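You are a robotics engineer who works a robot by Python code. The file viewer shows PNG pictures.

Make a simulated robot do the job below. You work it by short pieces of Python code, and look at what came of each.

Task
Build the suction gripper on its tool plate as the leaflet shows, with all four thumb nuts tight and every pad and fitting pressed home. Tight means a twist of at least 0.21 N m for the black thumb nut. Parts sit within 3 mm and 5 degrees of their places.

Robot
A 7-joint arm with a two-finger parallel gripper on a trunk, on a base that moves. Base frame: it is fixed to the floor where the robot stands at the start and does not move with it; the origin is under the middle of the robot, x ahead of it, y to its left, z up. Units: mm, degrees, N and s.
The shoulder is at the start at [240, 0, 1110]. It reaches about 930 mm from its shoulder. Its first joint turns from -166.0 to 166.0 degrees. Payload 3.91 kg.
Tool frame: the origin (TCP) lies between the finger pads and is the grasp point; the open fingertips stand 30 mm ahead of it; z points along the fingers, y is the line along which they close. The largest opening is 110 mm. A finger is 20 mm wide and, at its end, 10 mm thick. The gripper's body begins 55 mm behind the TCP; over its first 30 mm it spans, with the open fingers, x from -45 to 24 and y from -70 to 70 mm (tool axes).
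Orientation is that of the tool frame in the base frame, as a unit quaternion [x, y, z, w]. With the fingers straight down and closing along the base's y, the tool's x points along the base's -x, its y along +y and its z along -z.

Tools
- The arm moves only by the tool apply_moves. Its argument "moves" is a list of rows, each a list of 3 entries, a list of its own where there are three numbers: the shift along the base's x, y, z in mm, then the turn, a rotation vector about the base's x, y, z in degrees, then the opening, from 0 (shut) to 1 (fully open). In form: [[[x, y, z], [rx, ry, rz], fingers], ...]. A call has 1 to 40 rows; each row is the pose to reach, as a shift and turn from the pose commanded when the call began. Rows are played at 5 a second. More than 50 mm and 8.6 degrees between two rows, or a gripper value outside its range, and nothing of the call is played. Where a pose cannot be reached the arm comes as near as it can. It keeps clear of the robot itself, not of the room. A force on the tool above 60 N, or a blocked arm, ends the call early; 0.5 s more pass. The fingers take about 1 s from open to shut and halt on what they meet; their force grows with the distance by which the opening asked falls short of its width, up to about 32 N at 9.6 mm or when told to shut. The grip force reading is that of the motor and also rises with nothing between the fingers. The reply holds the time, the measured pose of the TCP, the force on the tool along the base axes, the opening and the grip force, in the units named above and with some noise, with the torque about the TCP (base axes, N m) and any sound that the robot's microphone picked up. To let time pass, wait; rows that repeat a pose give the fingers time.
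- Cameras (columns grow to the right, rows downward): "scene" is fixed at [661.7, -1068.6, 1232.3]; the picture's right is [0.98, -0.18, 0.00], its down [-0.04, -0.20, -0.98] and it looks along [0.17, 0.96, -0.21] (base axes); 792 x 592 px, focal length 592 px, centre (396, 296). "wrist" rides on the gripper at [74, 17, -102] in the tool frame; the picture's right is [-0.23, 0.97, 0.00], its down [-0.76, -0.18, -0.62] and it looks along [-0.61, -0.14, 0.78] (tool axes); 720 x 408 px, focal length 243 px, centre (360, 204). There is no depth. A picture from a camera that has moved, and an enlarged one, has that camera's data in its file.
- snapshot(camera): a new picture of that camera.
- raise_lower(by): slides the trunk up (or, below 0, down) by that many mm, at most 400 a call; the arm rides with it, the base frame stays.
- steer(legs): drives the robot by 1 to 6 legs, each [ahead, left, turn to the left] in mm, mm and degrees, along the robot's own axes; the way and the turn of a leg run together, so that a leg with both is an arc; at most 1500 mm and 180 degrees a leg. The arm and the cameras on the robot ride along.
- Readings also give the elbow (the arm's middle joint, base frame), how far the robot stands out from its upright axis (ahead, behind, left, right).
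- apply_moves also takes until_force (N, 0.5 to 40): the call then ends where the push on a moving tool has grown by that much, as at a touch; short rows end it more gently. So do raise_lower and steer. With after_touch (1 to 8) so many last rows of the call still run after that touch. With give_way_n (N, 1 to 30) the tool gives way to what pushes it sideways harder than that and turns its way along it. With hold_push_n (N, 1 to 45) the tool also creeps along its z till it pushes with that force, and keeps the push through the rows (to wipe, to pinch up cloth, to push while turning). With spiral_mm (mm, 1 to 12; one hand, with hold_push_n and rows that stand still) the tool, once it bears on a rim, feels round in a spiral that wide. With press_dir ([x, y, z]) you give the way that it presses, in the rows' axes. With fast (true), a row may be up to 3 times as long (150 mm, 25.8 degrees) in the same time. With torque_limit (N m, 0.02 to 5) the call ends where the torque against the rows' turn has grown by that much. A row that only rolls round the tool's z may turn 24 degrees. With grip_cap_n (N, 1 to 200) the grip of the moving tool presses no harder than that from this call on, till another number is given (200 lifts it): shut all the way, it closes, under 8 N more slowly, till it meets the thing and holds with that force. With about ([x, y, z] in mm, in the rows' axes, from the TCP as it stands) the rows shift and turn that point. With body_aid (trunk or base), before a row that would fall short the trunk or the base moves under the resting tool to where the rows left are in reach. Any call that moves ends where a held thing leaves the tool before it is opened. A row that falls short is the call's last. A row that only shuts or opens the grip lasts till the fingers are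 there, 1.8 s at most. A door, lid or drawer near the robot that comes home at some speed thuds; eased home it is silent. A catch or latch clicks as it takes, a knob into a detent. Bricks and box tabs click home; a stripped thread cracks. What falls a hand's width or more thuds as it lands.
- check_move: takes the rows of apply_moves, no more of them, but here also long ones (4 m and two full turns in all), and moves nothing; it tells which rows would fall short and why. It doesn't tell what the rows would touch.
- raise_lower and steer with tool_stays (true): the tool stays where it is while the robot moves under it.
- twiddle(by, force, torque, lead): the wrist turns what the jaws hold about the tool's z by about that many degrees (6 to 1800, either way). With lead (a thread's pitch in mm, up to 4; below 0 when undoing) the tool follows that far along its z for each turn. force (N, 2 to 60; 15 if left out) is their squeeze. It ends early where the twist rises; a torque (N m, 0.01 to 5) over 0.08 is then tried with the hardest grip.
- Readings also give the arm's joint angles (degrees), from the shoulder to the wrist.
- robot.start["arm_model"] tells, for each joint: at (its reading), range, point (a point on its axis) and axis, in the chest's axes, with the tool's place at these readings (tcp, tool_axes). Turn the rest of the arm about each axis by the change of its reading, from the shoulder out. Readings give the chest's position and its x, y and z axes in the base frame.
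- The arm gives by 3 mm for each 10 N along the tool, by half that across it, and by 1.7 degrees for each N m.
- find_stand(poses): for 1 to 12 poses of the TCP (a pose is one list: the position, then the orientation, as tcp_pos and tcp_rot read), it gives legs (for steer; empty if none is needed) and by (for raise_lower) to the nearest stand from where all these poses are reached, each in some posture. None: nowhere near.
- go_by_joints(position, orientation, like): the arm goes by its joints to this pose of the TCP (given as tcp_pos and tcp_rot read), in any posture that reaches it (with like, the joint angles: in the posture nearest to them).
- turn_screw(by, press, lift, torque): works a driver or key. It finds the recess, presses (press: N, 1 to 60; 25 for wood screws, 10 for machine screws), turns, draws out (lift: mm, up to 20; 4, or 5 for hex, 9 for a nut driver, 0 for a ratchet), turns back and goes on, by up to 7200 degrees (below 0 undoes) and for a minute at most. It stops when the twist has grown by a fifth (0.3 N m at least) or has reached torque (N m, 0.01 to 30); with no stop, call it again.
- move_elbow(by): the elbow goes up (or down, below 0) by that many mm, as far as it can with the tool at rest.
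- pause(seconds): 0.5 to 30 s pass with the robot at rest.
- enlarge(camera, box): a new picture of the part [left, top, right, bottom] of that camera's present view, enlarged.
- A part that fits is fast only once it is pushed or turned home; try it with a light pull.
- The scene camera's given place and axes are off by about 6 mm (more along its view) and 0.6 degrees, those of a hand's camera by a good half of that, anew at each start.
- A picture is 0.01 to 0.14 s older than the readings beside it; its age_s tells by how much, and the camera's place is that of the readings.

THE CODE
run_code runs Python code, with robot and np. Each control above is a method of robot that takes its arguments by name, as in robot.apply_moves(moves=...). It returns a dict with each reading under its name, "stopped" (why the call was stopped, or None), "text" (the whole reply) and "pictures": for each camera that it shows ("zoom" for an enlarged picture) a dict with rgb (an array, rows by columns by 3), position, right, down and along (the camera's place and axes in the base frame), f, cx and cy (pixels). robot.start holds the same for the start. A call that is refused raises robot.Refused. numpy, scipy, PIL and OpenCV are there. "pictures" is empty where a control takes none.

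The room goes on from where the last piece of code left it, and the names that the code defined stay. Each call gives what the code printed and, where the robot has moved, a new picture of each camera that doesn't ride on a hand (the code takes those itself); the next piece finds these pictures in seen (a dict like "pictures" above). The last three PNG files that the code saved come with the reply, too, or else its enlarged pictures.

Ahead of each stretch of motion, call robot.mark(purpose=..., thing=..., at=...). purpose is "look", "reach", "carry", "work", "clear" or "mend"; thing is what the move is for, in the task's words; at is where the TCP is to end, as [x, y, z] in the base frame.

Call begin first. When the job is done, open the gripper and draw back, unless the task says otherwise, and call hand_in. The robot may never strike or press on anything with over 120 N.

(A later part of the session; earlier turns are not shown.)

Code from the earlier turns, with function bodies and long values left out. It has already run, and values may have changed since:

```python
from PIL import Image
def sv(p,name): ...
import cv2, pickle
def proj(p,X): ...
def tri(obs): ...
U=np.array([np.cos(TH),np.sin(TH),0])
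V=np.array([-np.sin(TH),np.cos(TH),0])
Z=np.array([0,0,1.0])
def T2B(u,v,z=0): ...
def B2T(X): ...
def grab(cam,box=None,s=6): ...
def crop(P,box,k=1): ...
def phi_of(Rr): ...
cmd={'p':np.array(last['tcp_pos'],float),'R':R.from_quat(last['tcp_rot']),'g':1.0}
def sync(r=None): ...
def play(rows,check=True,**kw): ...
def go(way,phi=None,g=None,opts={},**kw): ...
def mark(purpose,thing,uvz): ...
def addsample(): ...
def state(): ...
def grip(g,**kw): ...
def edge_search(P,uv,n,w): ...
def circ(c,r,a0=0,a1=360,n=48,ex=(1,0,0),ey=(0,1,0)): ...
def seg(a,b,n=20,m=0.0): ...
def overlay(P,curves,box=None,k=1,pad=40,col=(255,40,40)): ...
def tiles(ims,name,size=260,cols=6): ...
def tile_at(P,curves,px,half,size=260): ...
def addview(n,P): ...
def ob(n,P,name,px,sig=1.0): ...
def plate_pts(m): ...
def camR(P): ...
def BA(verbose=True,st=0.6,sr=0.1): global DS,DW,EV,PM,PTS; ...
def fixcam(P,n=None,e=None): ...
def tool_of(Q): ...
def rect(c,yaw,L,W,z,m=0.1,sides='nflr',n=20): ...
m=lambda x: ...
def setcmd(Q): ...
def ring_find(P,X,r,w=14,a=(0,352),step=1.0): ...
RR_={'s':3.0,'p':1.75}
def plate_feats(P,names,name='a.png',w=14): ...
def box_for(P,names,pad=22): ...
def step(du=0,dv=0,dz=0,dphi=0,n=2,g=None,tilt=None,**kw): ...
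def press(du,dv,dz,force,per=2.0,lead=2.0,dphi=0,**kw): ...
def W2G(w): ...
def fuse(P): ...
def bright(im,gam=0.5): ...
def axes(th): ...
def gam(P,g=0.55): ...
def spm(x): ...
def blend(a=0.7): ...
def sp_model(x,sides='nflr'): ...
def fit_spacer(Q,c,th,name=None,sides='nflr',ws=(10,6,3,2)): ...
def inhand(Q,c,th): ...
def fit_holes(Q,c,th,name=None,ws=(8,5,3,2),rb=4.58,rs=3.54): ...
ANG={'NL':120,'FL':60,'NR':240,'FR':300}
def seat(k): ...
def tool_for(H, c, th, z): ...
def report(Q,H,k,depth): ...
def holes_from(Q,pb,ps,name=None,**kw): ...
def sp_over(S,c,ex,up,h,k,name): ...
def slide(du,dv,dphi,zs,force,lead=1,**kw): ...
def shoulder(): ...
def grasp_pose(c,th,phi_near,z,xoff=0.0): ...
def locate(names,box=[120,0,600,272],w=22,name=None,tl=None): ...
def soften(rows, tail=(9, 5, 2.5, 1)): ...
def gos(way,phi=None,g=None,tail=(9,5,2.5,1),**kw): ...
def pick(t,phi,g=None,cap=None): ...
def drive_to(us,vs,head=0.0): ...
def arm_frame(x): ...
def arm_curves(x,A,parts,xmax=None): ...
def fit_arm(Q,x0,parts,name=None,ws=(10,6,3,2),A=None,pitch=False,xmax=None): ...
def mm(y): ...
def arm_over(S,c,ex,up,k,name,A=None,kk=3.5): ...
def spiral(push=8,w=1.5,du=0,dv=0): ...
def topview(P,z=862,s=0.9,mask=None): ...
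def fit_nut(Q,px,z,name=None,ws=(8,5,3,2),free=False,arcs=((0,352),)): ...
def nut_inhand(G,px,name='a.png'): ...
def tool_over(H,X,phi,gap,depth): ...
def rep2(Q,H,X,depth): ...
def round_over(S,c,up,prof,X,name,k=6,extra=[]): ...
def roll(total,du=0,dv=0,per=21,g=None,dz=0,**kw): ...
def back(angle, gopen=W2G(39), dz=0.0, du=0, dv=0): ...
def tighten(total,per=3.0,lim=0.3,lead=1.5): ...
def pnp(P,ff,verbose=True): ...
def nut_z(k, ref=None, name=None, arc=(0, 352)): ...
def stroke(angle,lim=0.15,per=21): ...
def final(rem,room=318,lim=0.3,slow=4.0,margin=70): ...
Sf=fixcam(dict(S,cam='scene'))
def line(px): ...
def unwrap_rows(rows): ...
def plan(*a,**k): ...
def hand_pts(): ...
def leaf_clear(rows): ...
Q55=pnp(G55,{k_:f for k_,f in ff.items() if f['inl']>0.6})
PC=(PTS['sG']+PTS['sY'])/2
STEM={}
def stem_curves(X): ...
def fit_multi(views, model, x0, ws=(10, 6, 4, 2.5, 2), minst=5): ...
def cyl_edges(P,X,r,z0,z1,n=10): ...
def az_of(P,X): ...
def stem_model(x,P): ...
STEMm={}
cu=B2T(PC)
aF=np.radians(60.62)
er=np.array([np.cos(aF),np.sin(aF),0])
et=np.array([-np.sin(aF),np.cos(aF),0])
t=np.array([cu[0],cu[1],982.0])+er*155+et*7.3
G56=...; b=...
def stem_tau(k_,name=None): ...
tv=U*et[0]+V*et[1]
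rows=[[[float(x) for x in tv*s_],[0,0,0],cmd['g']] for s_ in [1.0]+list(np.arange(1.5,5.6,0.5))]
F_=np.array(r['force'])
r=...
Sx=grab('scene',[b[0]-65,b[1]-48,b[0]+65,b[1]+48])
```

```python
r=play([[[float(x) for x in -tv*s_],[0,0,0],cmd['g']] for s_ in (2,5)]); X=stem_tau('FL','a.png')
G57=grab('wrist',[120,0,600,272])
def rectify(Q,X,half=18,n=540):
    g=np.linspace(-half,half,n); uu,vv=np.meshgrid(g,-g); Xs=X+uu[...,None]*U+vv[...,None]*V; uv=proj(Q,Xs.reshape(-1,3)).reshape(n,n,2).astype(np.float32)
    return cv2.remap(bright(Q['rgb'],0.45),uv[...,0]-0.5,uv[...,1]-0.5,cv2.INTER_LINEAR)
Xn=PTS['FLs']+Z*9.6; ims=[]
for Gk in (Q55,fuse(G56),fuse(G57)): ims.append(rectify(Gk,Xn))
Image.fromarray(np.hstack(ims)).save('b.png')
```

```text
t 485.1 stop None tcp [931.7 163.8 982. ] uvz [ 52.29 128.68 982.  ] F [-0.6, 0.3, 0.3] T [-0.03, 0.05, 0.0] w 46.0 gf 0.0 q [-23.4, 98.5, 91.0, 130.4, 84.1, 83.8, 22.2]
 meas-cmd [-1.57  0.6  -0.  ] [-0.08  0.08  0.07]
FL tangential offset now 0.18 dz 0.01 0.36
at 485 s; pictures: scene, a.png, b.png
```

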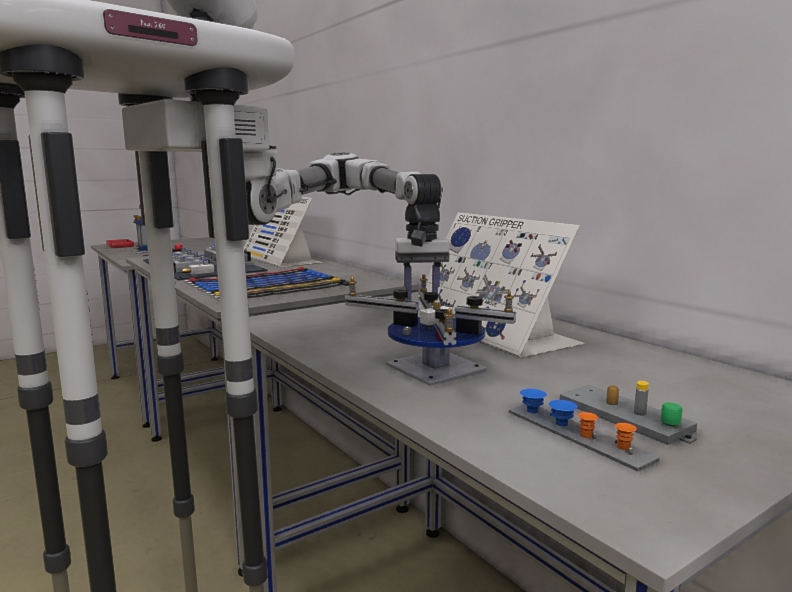

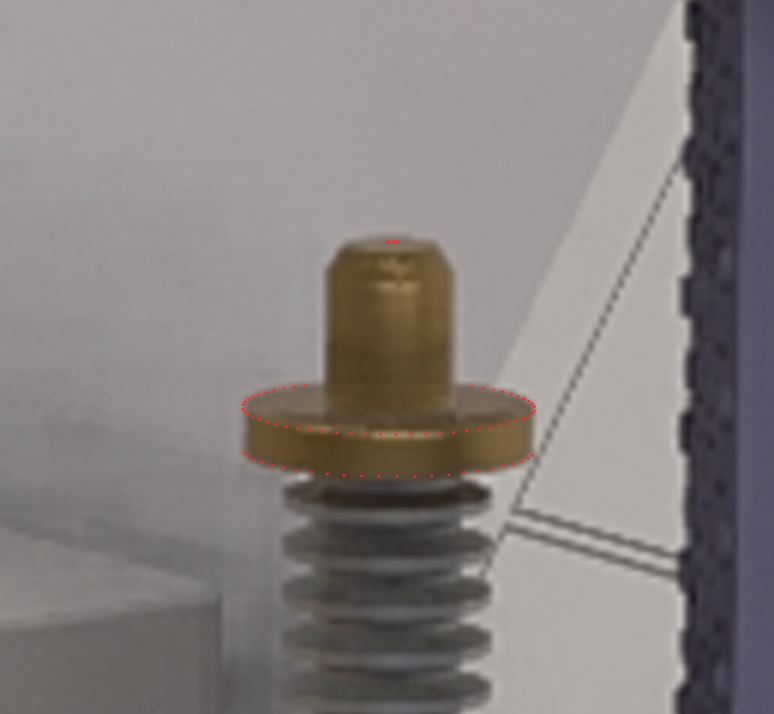

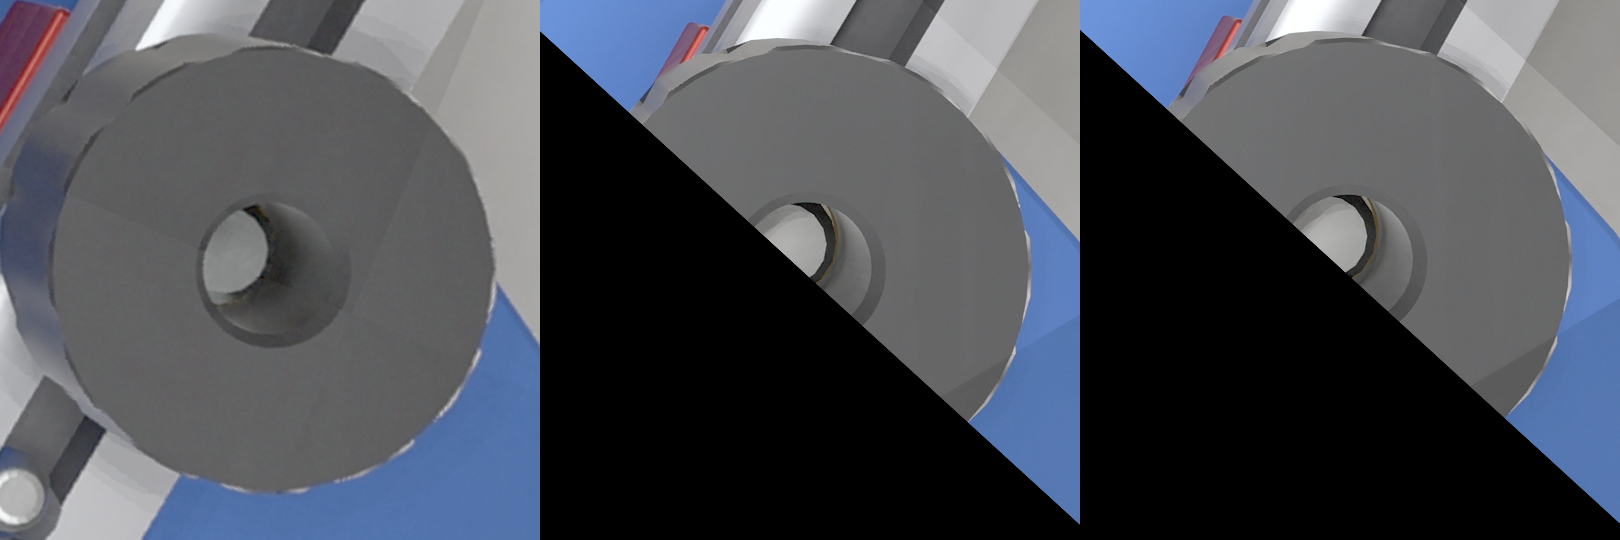

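```python
STEMm['FL']=X
mark('clear','arm',(54,126,1075))
r=go([(55,125,1020),(50,110,1075)],phi=75,turn=(0.55,1))
mark('reach','green fitting',(87,-435.5,897))
r=drive_to(-400,-100,10); print(B2T(cmd['p']),phi_of(cmd['R']))
r=go([(60,-420,1030),(87.2,-435.3,960)],phi=90,g=W2G(46),rad=60)
if r:
    addsample(); state()
    G58=grab('wrist',[120,0,600,272]); sv(crop(G58,[0,0,2880,1632],0.5),'a.png')
    SG3=grab('scene',[500,370,710,475]); sv(gam(SG3,0.8),'b.png')
```

```text
t 486.6 stop None tcp [ 936.2  146.2 1075.3] uvz [  49.15  110.79 1075.3 ] F [0.8, -1.0, -0.3] T [0.01, 0.0, 0.0] w 46.0 gf 0.0 q [-21.6, 106.4, 79.5, 126.2, 70.5, 88.7, 8.2]
 meas-cmd [-1.1   0.37  0.3 ] [0.13 0.34 0.52]
t 490.4 stop None tcp [ 977.9 -302.8 1074.5] uvz [ -97.62 -315.59 1074.5 ] F [0.3, 1.0, 0.1] T [-0.01, 0.02, -0.01] w 46.0 gf 0.0 q [-21.6, 106.4, 79.5, 126.3, 70.6, 88.6, 8.2]
leg [-213.2 -396.     0. ] shoulder [-402.87 -101.53 1170.88] [413.0, -367.1, 33.8]
[ -97.99 -315.78 1074.58] 75.32806384264399
t 492.5 stop None tcp [1196.7 -336.4  960.1] uvz [  87.97 -436.25  960.1 ] F [-0.6, -0.3, -0.4] T [-0.01, 0.0, 0.0] w 46.0 gf 0.0 q [3.6, 96.3, 98.1, 81.0, 82.6, 83.2, 15.5]
 meas-cmd [ 1.09 -0.55  0.1 ] [ 0.25 -0.03  0.1 ]
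 est uvz [  86.49 -435.77  961.94] phi 90.15 tilt [0.08 0.14]
at 493 s; pictures: scene, a.png, b.png
```

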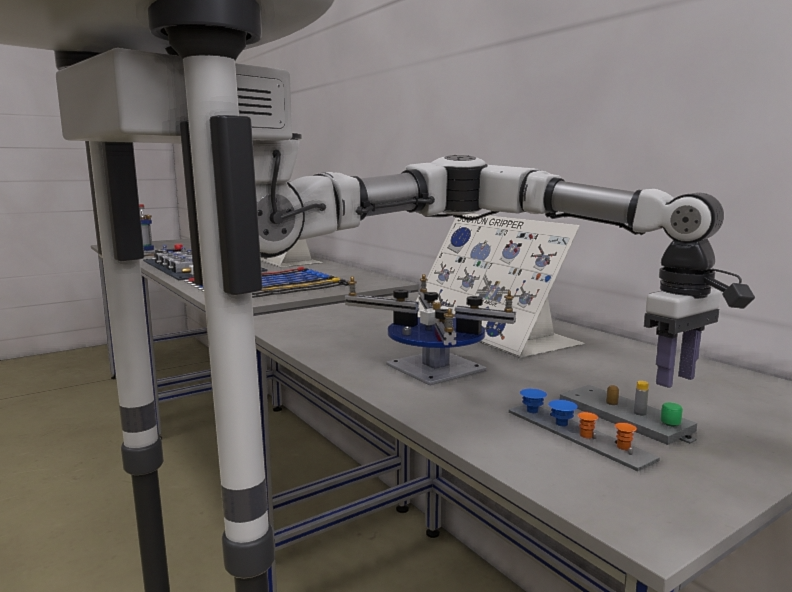

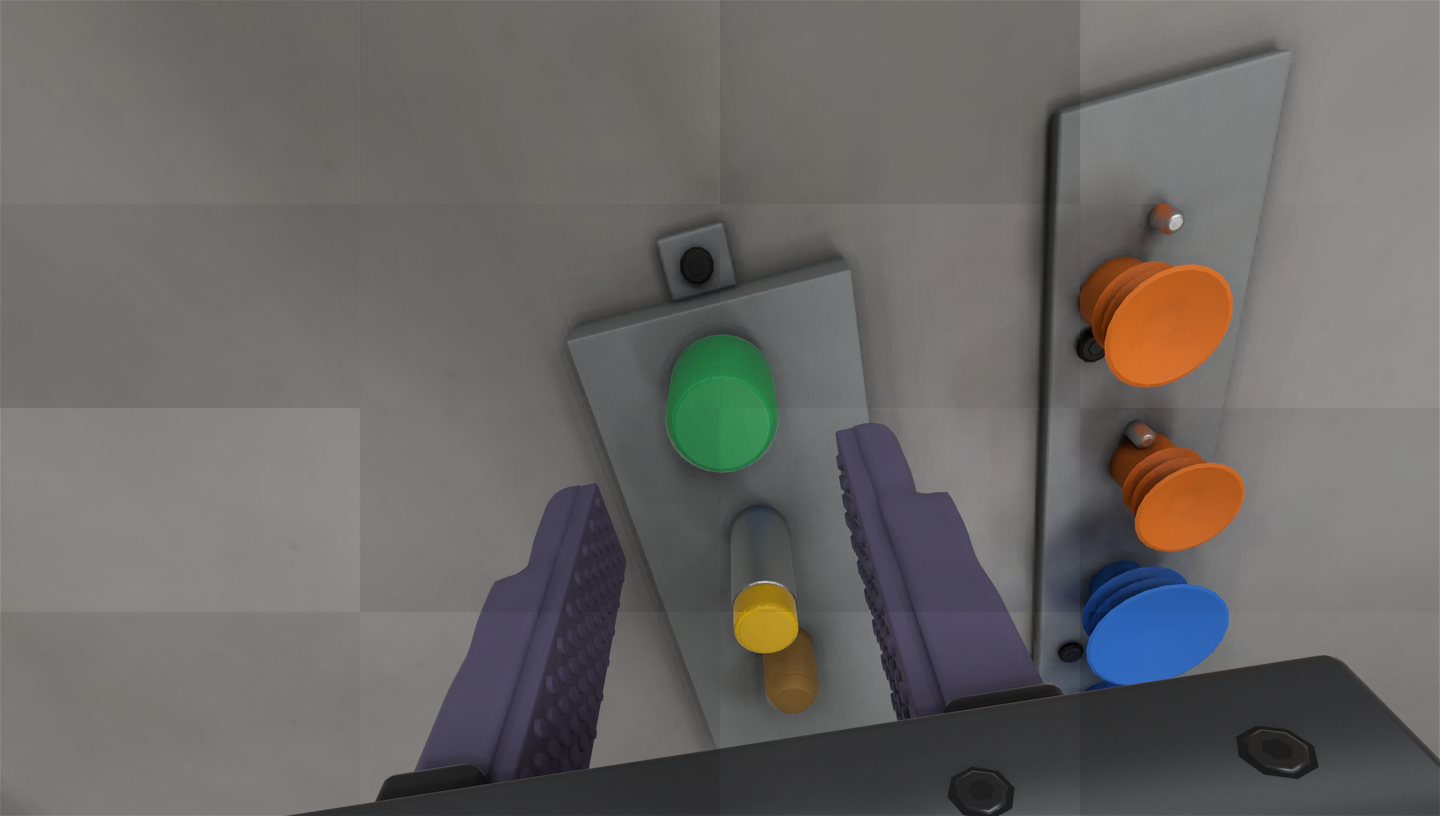

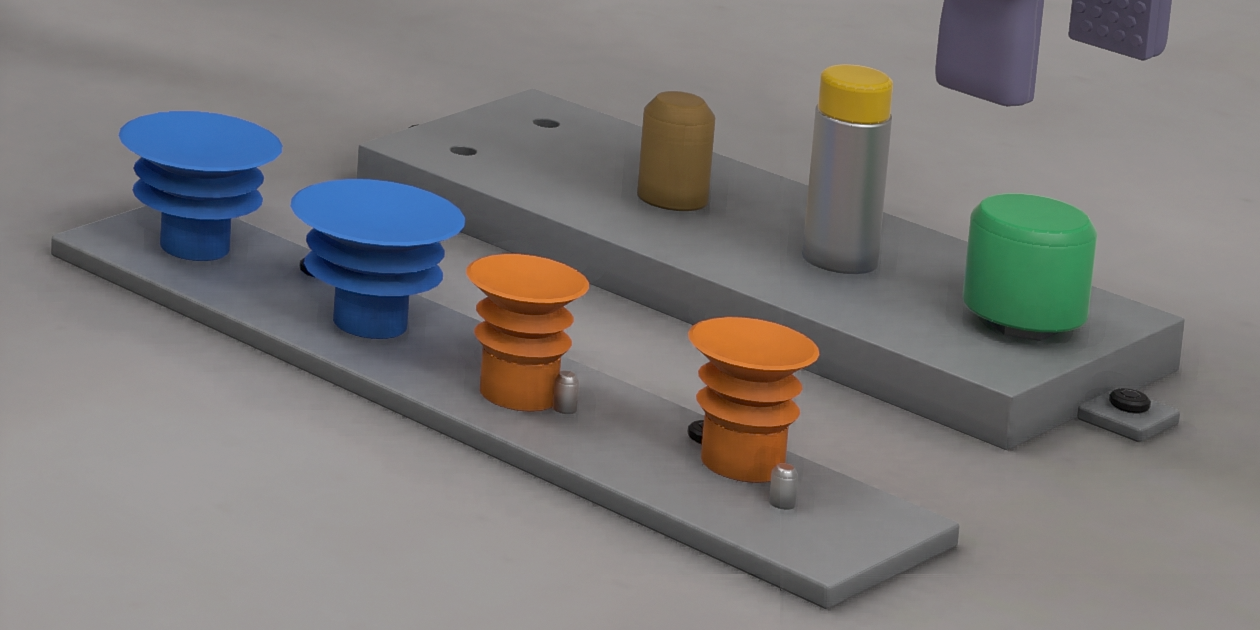

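```python
Q58=fuse(G58); S3=gam(fixcam(SG3),0.8)
Xg,eg=tri([(Q58,722*2,423*2),(S3,1033,213)]); print('green top',B2T(Xg),eg)
Xy,ey_=tri([(Q58,766*2,628*2),(S3,857,77)]); print('yellow top',B2T(Xy),ey_)
Xb,eb=tri([(Q58,793*2,697*2),(S3,679,100)]); print('brown top',B2T(Xb),eb)
def side_view(S_,X,half=26,z0=-42,z1=8,k=14):
    d=X-S_['position']; a=np.array([d[1],-d[0],0]); a/=np.linalg.norm(a)
    xx,zz=np.meshgrid(np.arange(-half,half,1/k),np.arange(z1,z0,-1/k)); Xs=X+xx[...,None]*a+zz[...,None]*Z
    uv=proj(S_,Xs.reshape(-1,3)).reshape(*xx.shape,2).astype(np.float32); im=cv2.remap(S_['rgb'],uv[...,0]-0.5,uv[...,1]-0.5,cv2.INTER_CUBIC)
    for zt in range(int(np.ceil(z0/5))*5,z1,5):
        y=int((z1-zt)*k); cv2.line(im,(0,y),(25,y),(255,0,0),1); cv2.putText(im,str(zt),(27,y+4),0,0.45,(255,0,0),1)
        for xt in range(-25,26,5): cv2.circle(im,(int((xt+half)*k),y),1,(255,0,0) if xt else (255,255,255),-1)
    return im
Image.fromarray(np.hstack([side_view(S3,Xg,20,-58,8,11),side_view(S3,Xy,20,-58,8,11),side_view(S3,Xb,20,-58,8,11)])).save('a.png')
sv(crop(Q58,[1280,620,1720,1460],1.4),'b.png')
```

```text
green top [  87.84 -435.27  895.12] [0.15, 0.15]
yellow top [  87.37 -385.99  915.06] [0.14, 0.14]
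brown top [  86.6  -336.51  893.18] [0.23, 0.23]
at 493 s; pictures: a.png, b.png
```

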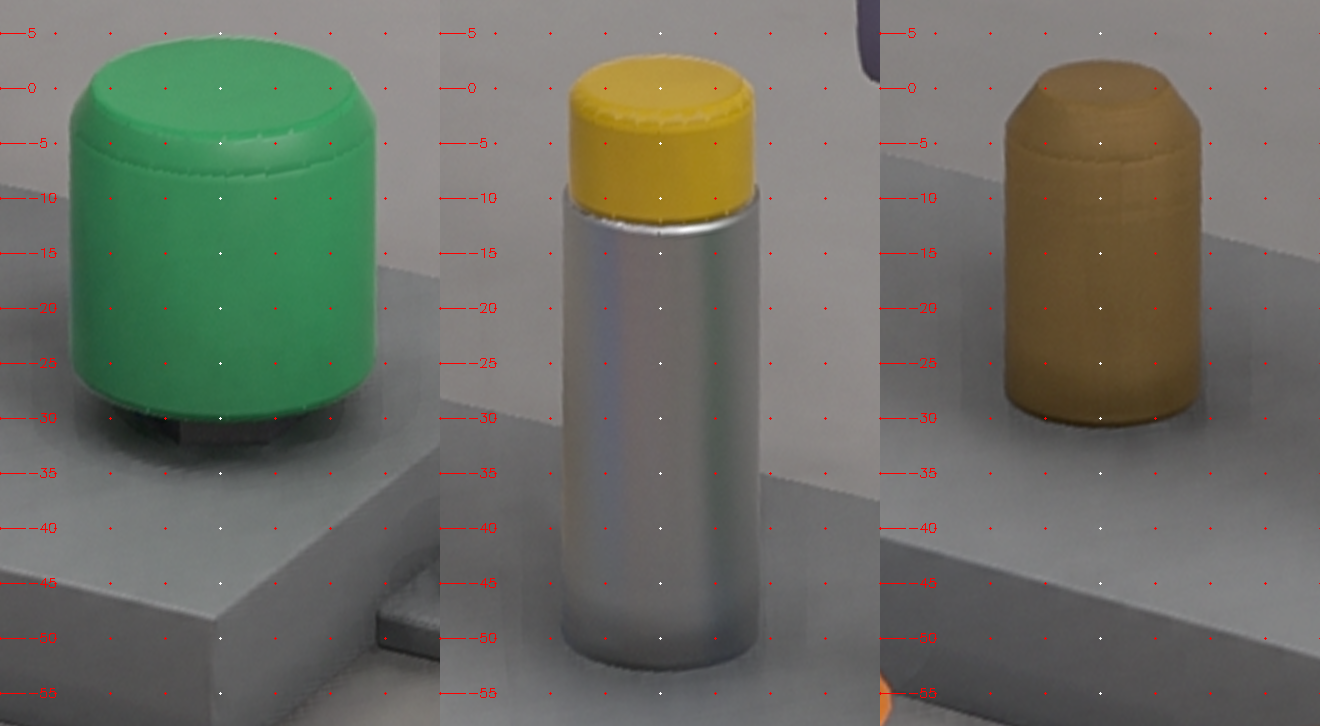

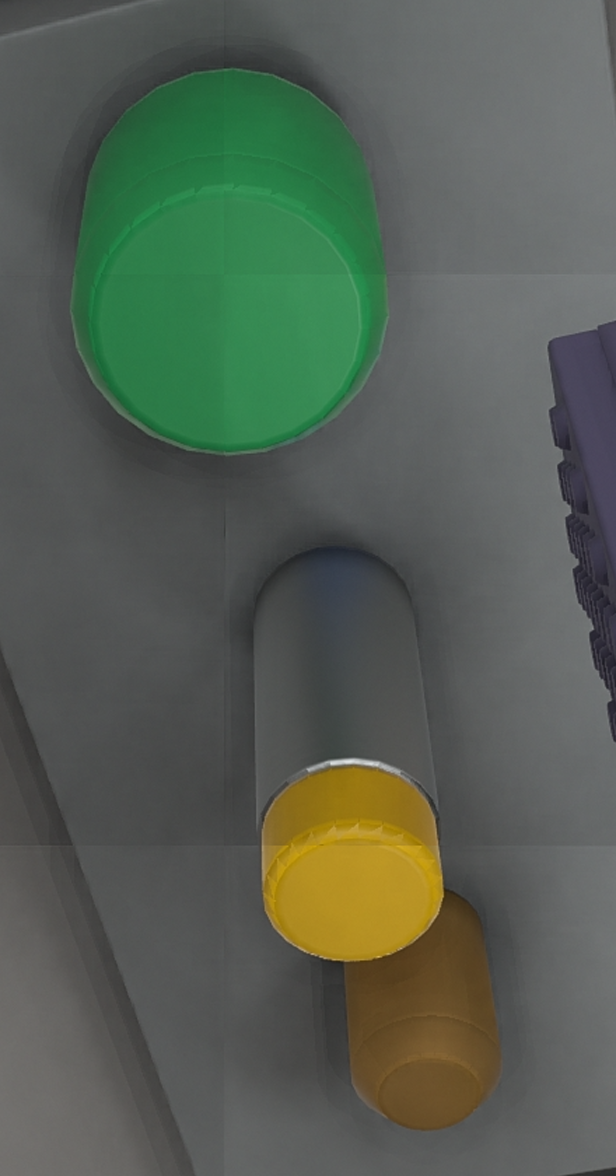

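```python
def arc_on(c,up,r,P,a0,a1,n=24):
    up=np.array(up,float); up/=np.linalg.norm(up); d=P['position']-c; e1=d-up*(d@up); e1/=np.linalg.norm(e1); e2=np.cross(up,e1)
    return circ(c,r,a0,a1,n,ex=e1,ey=e2)
def side_on(c,up,r,h0,h1,P,n=14):
    up=np.array(up,float); up/=np.linalg.norm(up); d=P['position']-c; e1=d-up*(d@up); D_=np.linalg.norm(e1); e1/=D_; e2=np.cross(up,e1); ca=r/D_; sa=np.sqrt(1-ca*ca)
    return [seg(c+r*(ca*e1+s_*sa*e2)-up*h0,c+r*(ca*e1+s_*sa*e2)-up*h1,n) for s_ in (1,-1)]
# arcs: (depth, radius, a0, a1) with 0 = toward the camera; sides: (radius, depth0, depth1)
SH={'grn':dict(arcs=[(0.3,12.0,125,235),(25.0,13.9,-60,60)],near=[(0.3,11.8,-60,60)],sides=[(13.95,4,24)],L=30,prof=[(0,11.7),(3,14),(25,14),(30,8),(39,3),(40,2.2)]),
    'yel':dict(arcs=[(0.9,8.3,125,235),(49.6,8.9,-60,60)],near=[(9.9,8.45,-60,60)],sides=[(8.95,11,49),(8.4,2,9)],L=50,prof=[(0,7.3),(1.2,8.4),(10,9),(50,9),(59,3),(60,2.2)]),
    'brn':dict(arcs=[(0.2,5.9,135,225),(27.6,8.9,-60,60)],near=[(3.8,8.95,-60,60)],sides=[(8.95,5,27)],L=28,prof=[(0,5.7),(3.8,9),(28,9),(37,3),(38,2.2)])}
def rev_model(sh,c,up,P,sides=True):
    up=np.array(up,float)/np.linalg.norm(up); o=[arc_on(c-up*h,up,r_,P,a0,a1) for h,r_,a0,a1 in sh['arcs']]
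    if sides:
        for r_,h0,h1 in sh['sides']: o+=side_on(c,up,r_,h0,h1,P)
    return o
FIT={}
ims=[]
for k_,X0 in (('grn',Xg),('yel',Xy),('brn',Xb)):
    m=lambda x,P: rev_model(SH[k_],np.array(x[:3]),Z,P)
    x,q=fit_multi([(Q58,1),(S3,0.4)] ,m,X0,ws=(8,5,3,2)); FIT[k_]=x; print(k_,B2T(x),q)
    ims.append(np.vstack([cv2.resize(overlay(Q58,m(x,Q58),k=2,pad=30),(420,520)),cv2.resize(overlay(S3,m(x,S3),k=4,pad=15),(420,520))]))
Image.fromarray(np.hstack(ims)).save('a.png')
t=B2T(FIT['grn']); t[2]=901.5
G59=pick(t,90); sv(crop(G59,[0,0,1440,1224],0.6),'b.png')
```

```text
grn [  88.05 -434.8   895.47] 0.6182068441914841
yel [  87.32 -386.03  915.96] 0.497326144237295
brn [  86.72 -336.65  893.81] 0.1925440666026535
5 rows
t 493.9 stop None tcp [1195.7 -334.8  903.2] uvz [  87.72 -434.38  903.2 ] F [0.6, -1.2, 0.3] T [-0.02, 0.0, -0.01] w 46.0 gf 0.1 q [4.2, 92.0, 101.7, 80.3, 86.1, 78.9, 15.4]
 meas-cmd [-0.48  0.24  1.7 ] [ 0.25 -0.03  0.1 ]
t 494.9 stop None tcp [1195.7 -334.8  903.2] uvz [  87.72 -434.38  903.2 ] F [0.0, -0.2, 0.8] T [-0.02, 0.02, -0.03] w 26.5 gf 31.6 q [4.2, 92.0, 101.7, 80.3, 86.1, 78.9, 15.4]
 est uvz [  87.3  -435.15  903.69] phi 90.11 tilt [0.14 0.1 ]
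at 495 s; pictures: scene, a.png, b.png
```

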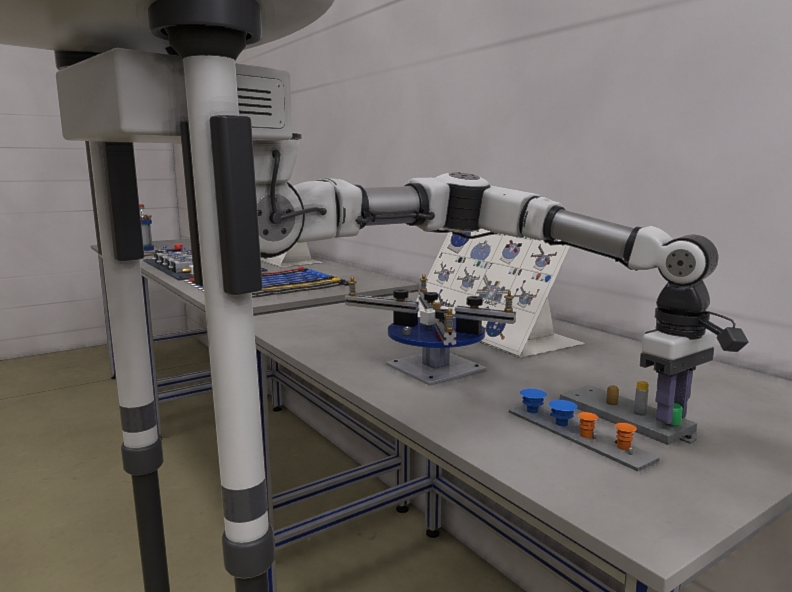

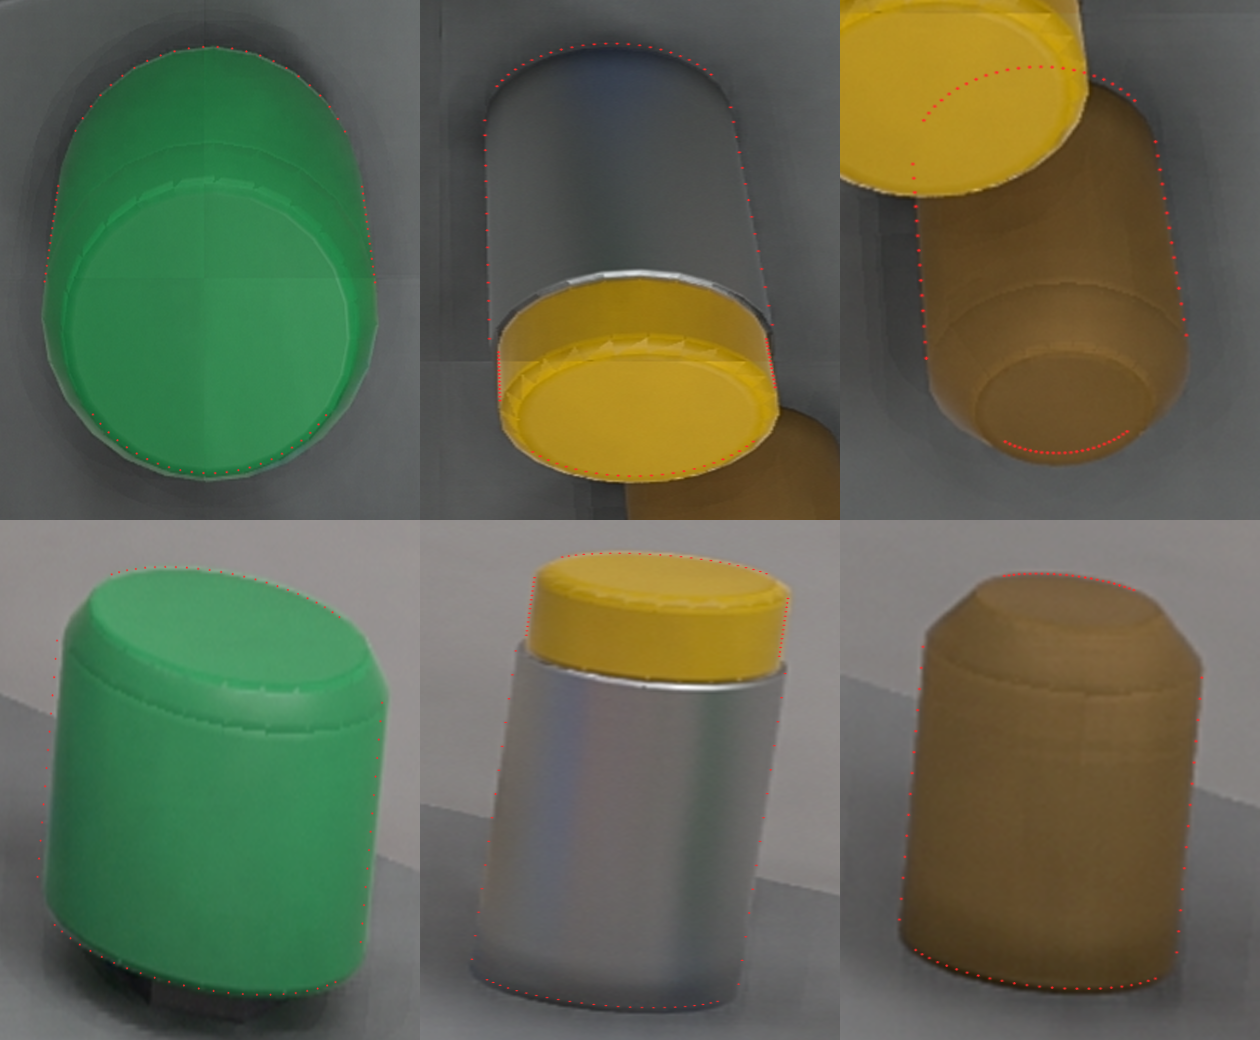

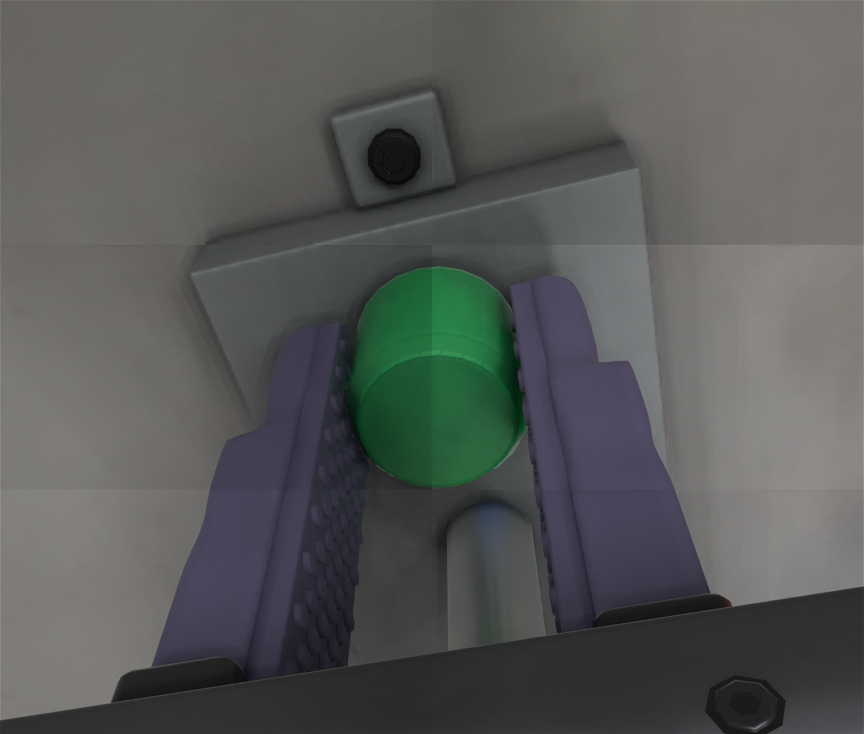

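```python
def inhand_rev(G,key,ztop,X0,name='a.png'):
    Q=fuse(G); p,Rt=tool_of(Q); sh=SH[key]
    m=lambda x,P: rev_model(sh,np.array([x[0],x[1],ztop]),Z,P,sides=False)
    x,q=fit_multi([(Q,1)],m,X0[:2],ws=(14,8,5,3,2)); X=np.array([x[0],x[1],ztop]); h=Rt.inv().apply(X-p); print('in hand',h,q)
    Image.fromarray(overlay(Q,m(x,Q),k=2)).save(name)
    return dict(c=h,ex=np.array([-1.,0,0]),up=np.array([0,0,-1.]))
for k_ in ('NL','NR','FL','FR'): PTS[k_+'n']=PTS[k_+'s']+Z*(9.6-0.8)
RR_['n']=4.4
H=inhand_rev(G59,'grn',895.3,FIT['grn'])
key,sock='grn','sG'; L=SH[key]['L']+10
t=tool_over(H,PTS[sock],90,5,L); print(t); p0=B2T(cmd['p'])
mark('carry','green fitting',(t[0],t[1],t[2]-15))
rows=soften(plan([(p0[0],p0[1],965),(20,-230,1082),(t[0],t[1],1082),t],phi=90,rad=55),(9,5,2.5,1,0.3))
rows=[[[0,0,4.0],[0,0,0],0.0]]+[r_ for r_ in rows if np.linalg.norm(r_[0])>8]
print(len(rows),[np.round(B2T(cmd['p']+np.array(r_[0]))).tolist() for r_ in rows])
```

```text
in hand [-0.63 -0.09  8.15] 0.427832232691831
[-85.88 -12.79 996.87]
22 [[88.0, -435.0, 905.0], [88.0, -435.0, 915.0], [86.0, -429.0, 953.0], [77.0, -402.0, 983.0], [66.0, -368.0, 1003.0], [54.0, -333.0, 1023.0], [43.0, -298.0, 1043.0], [31.0, -263.0, 1063.0], [17.0, -226.0, 1076.0], [-0.0, -189.0, 1082.0], [-18.0, -151.0, 1082.0], [-37.0, -114.0, 1082.0], [-55.0, -76.0, 1082.0], [-73.0, -39.0, 1078.0], [-85.0, -15.0, 1049.0], [-86.0, -13.0, 1023.0], [-86.0, -13.0, 1006.0], [-86.0, -13.0, 1002.0], [-86.0, -13.0, 999.0], [-86.0, -13.0, 998.0], [-86.0, -13.0, 997.0], [-86.0, -13.0, 997.0]]
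at 495 s; pictures: a.png
```

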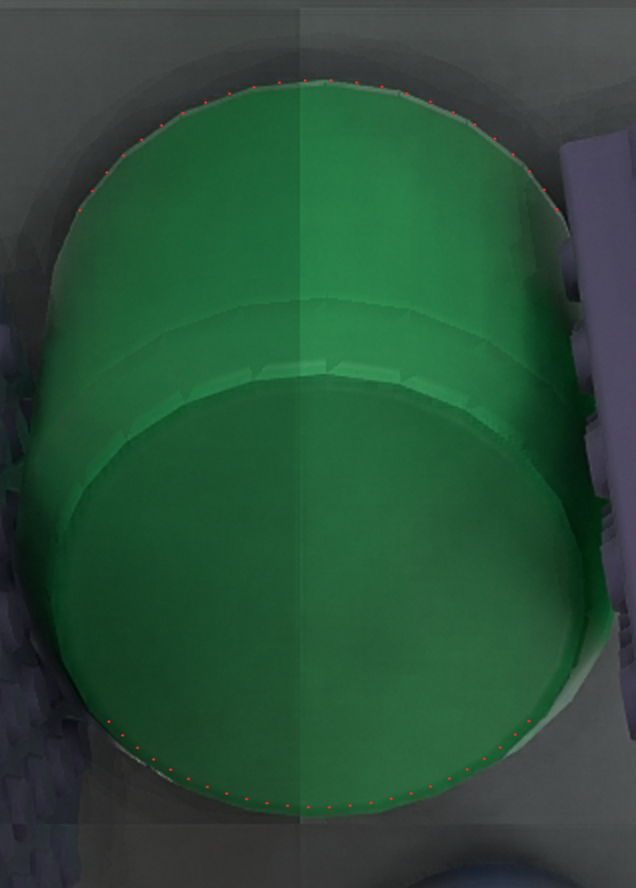

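```python
r=play(rows)
def hover_check(key,sock,names,H,L,pref=''):
    G,Q=locate(names,name='b.png'); e,c,up=rep2(Q,H,PTS[sock],L)
    b=proj(Sf,PTS[sock]); Sx=grab('scene',[b[0]-65,b[1]-60,b[0]+65,b[1]+36]); round_over(gam(Sx,0.7),c,up,SH[key]['prof'],PTS[sock],'c.png',k=4,extra=[circ(PTS[sock],8.9,n=40)])
    return G,Q,e,c,up,Sx
if r: G60,Q,e,c,up,Sx=hover_check(key,sock,['sB','sY','NRn','NRp','FRp','FRn'],H,L)
```

```text
t 499.5 stop None tcp [864.1 -23.  999.2] uvz [-86.19 -13.75 999.2 ] F [-0.1, -0.1, -0.4] T [0.0, 0.01, -0.03] w 26.5 gf 31.7 q [-75.0, 94.9, 85.6, 136.8, 83.6, 89.4, 37.3]
 meas-cmd [ 0.11 -1.01  2.33] [ 0.25 -0.03  0.1 ]
sB [7.41 5.02] 3.99 0.14 0.96
sY [4.12 5.52] 3.99 0.11 1.0
NRn [5.55 4.55] 4.43 0.15 0.89
NRp [3.74 9.28] 1.59 1.04 0.4
FRp [2.54 9.87] 1.72 0.45 0.6
FRn out
pnp e [-0.66 -0.35  0.28 -0.01 -0.03  0.18] res {'sB': [-2.8, 0.1], 'sY': [0.3, -0.1], 'NRn': [0.5, -0.0]}
tool [-86.26 -13.9  999.16] phi 89.99 tilt [0.02 0.06] | need du,dv [0.36 1.06] gap 7.3 | meas-cmd [-0.38 -1.11  2.29]
at 500 s; pictures: scene, b.png, c.png
```

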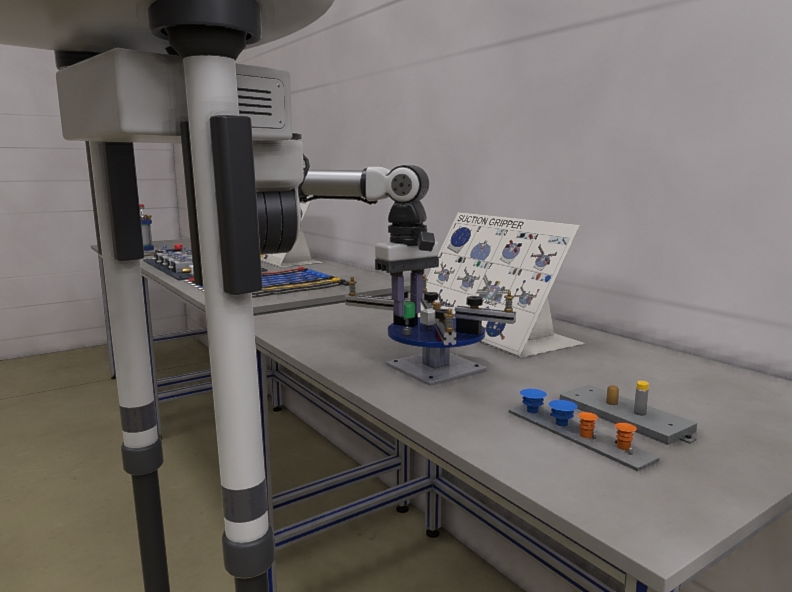

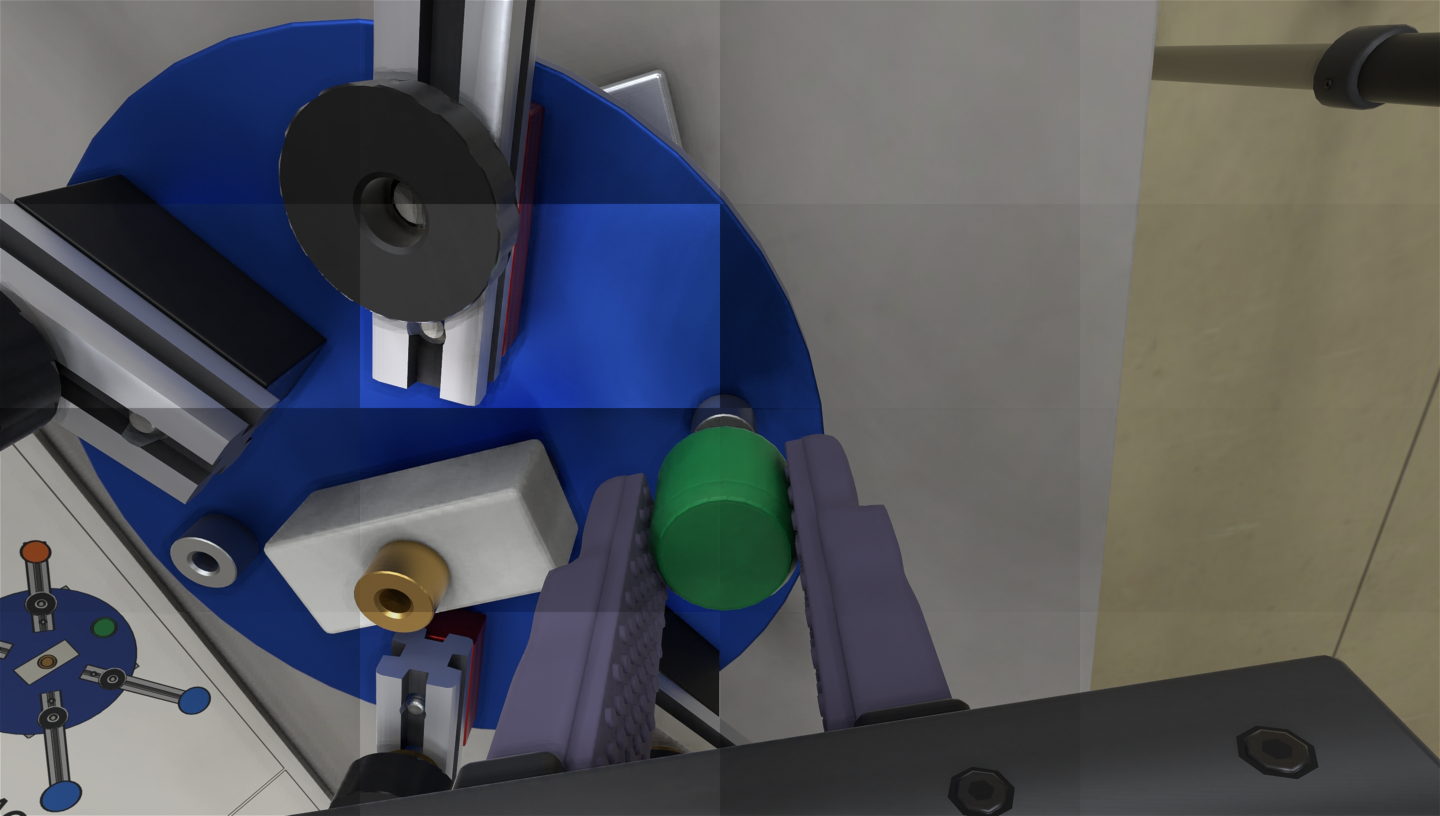

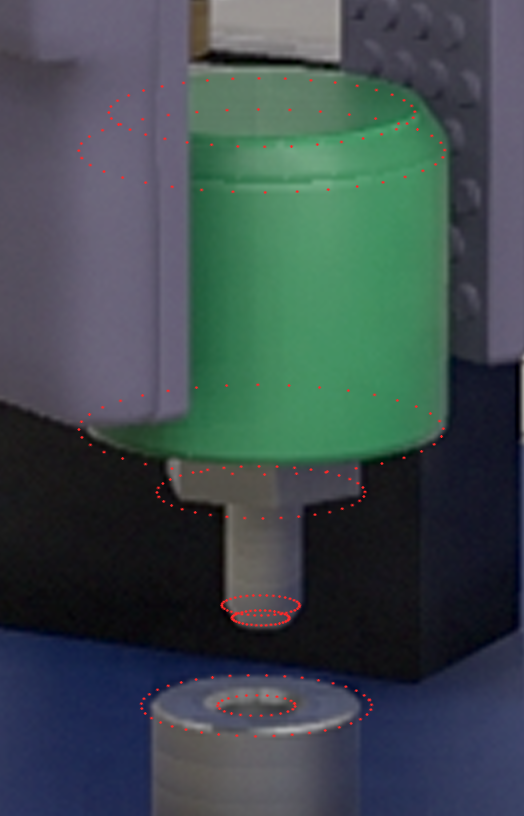

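```python
mark('work','green fitting',(-85.8,-12.7,981.5))
r=press(0.27,1.2,-27,22,per=2.0,lead=3.0); print(r.get('heard')); state()
b=proj(Sf,PTS[sock]); Sx=grab('scene',[b[0]-65,b[1]-60,b[0]+65,b[1]+36])
round_over(gam(Sx,0.7),PTS[sock]+Z*30,Z,SH[key]['prof'][:4],PTS[sock],'c.png',k=5)
```

```text
t 503.1 stop stopped in row 14: the force on the tool changed by as much as was asked; the commanded pose now lies on the row's line, as far along as the tool got tcp [864.8 -20.9 981.8] uvz [-84.69 -12.12 981.8 ] F [0.4, -0.1, -3.0] T [0.01, -0.04, 0.01] w 26.5 gf 32.0 q [-75.1, 94.0, 88.5, 137.0, 86.4, 88.1, 37.4]

heard snap

snap
 est uvz [-84.72 -12.09 981.31] phi 90.09 tilt [0.31 0.08]
at 503 s; pictures: scene, c.png
```

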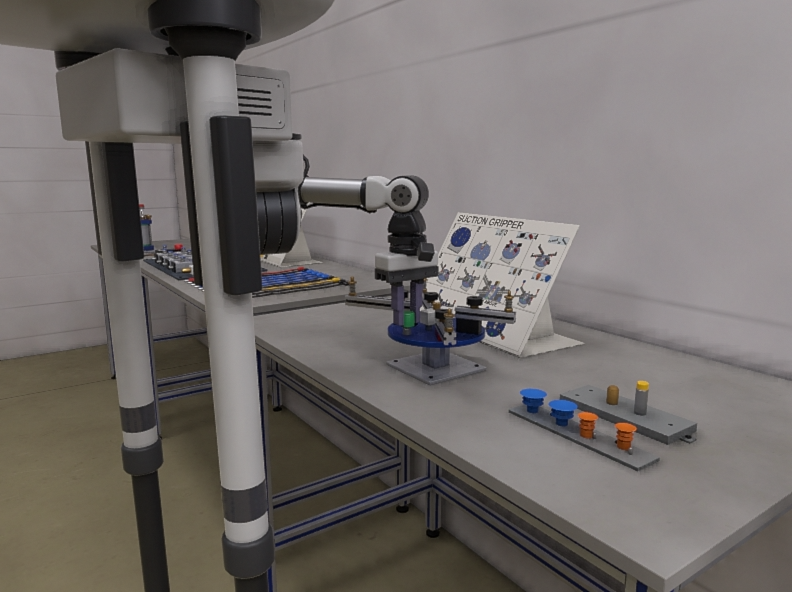

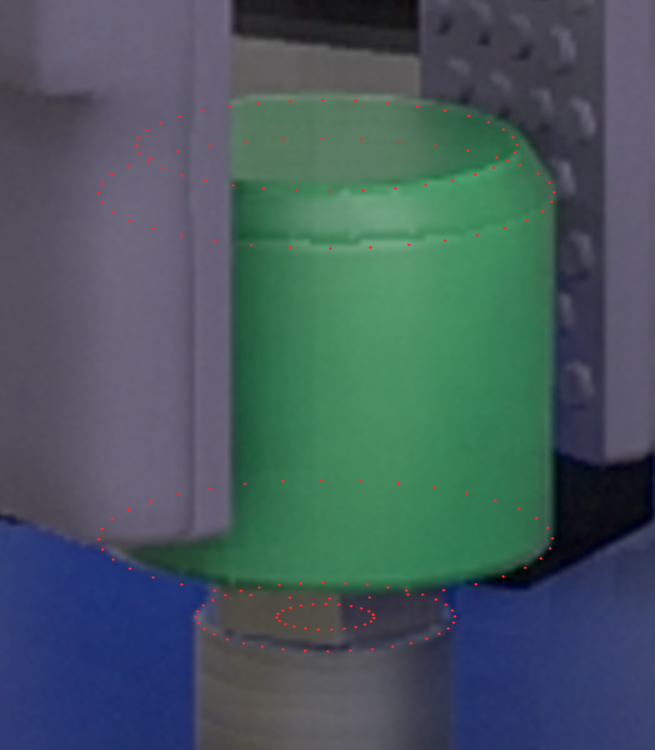

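```python
mark('clear','green fitting',(-85.5,-12.5,1060))
grip(W2G(38)); sync(); blend()
p0=B2T(cmd['p']); t=B2T(FIT['yel'])
mark('reach','yellow-capped fitting',(t[0],t[1],908))
r=go([(p0[0],p0[1],1066),(10,-215,1066),(t[0],t[1],1010),(t[0],t[1],965)],phi=90,rad=50)
if r:
    addsample(); state()
    G61=grab('wrist',[240,68,480,272]); Q=fuse(G61); m=lambda x,P: rev_model(SH['yel'],np.array([x[0],x[1],915.4]),Z,P)
    x,q=fit_multi([(Q,1)],m,FIT['yel'][:2],ws=(16,10,5,3,2)); X=np.array([x[0],x[1],915.4]); print(B2T(X),q)
    Image.fromarray(overlay(Q,m(x,Q),k=2)).save('a.png')
    Sx=grab('scene',[b[0]-65,b[1]-60,b[0]+65,b[1]+36]); round_over(gam(Sx,0.7),PTS['sG']+Z*30,Z,SH['grn']['prof'][:4],PTS['sG'],'c.png',k=5)
```

```text
t 503.9 stop None tcp [862.4 -20.6 983.3] uvz [-86.76 -10.86 983.3 ] F [0.3, 0.0, 0.0] T [0.0, -0.02, -0.01] w 37.3 gf 0.0 q [-75.4, 94.0, 88.1, 137.1, 86.1, 88.2, 37.5]
t 507.1 stop None tcp [1175.8 -291.2  963.7] uvz [  87.52 -386.46  963.7 ] F [0.5, 0.0, 0.3] T [0.02, 0.0, -0.02] w 37.3 gf 0.0 q [-4.1, 97.0, 97.4, 87.9, 82.6, 82.8, 16.7]
 meas-cmd [ 0.37 -0.31 -1.3 ] [-0.19  0.12 -0.22]
 est uvz [  89.87 -386.31  963.41] phi 89.87 tilt [-0.12 -0.14]
[  88.34 -385.72  915.4 ] 0.5446183540304146
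at 507 s; pictures: scene, a.png, c.png
```

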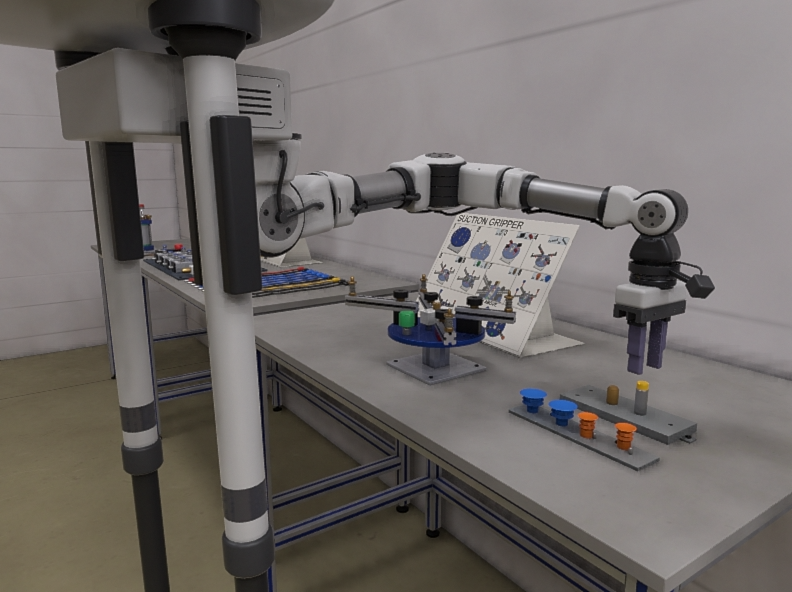

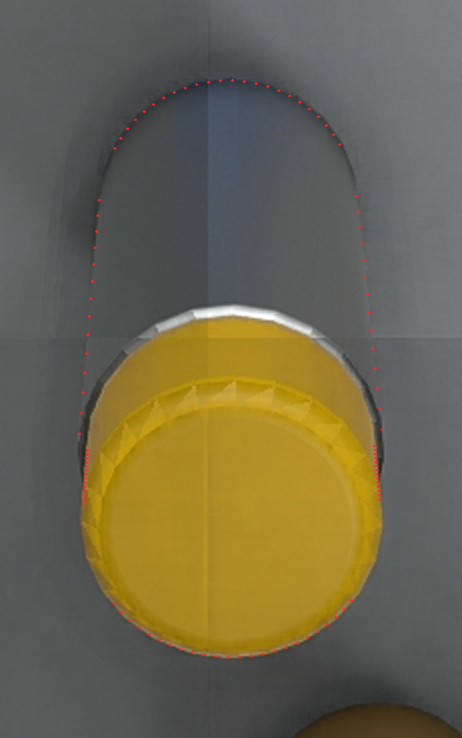

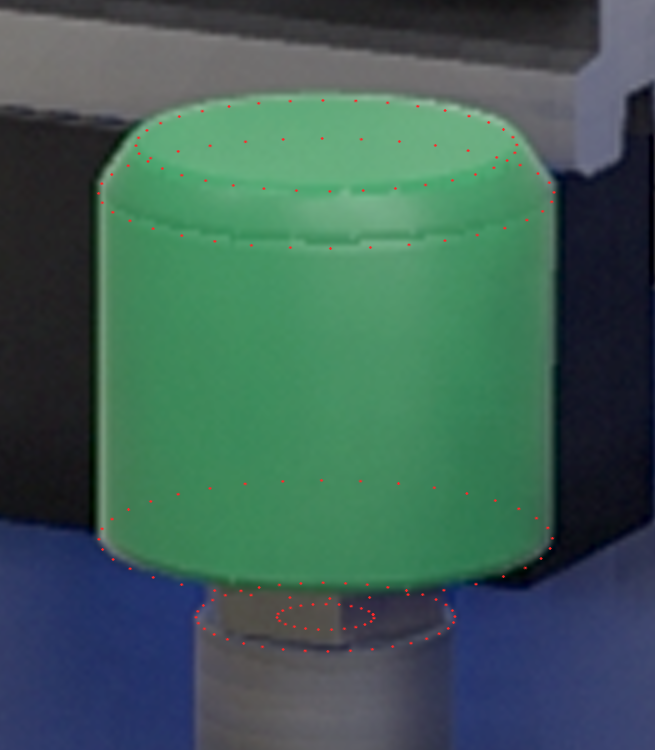

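```python
t=(B2T(X)+B2T(FIT['yel']))/2; t[2]=908.5
G62=pick(t,90); sv(crop(G62,[0,0,1440,1224],0.6),'b.png')
H=inhand_rev(G62,'yel',915.4,T2B(*t))
```

```text
4 rows
t 508.0 stop None tcp [1174.9 -291.2  907.3] uvz [  86.7  -386.08  907.3 ] F [0.6, -0.4, 0.1] T [-0.02, 0.01, -0.01] w 37.3 gf 0.1 q [-3.5, 92.9, 101.3, 87.5, 86.4, 78.7, 16.2]
 meas-cmd [-0.94 -0.66 -1.2 ] [-0.25  0.03 -0.22]
t 509.0 stop None tcp [1175.3 -291.   907.5] uvz [  87.15 -386.07  907.5 ] F [0.6, -0.3, -0.8] T [0.0, 0.04, -0.01] w 16.8 gf 32.2 q [-3.5, 92.9, 101.3, 87.5, 86.5, 78.6, 16.2]
 est uvz [  87.83 -386.56  907.76] phi 89.82 tilt [ 0.09 -0.22]
in hand [-0.8   0.01 -7.77] 0.5362546353856095
at 509 s; pictures: scene, b.png, a.png
```

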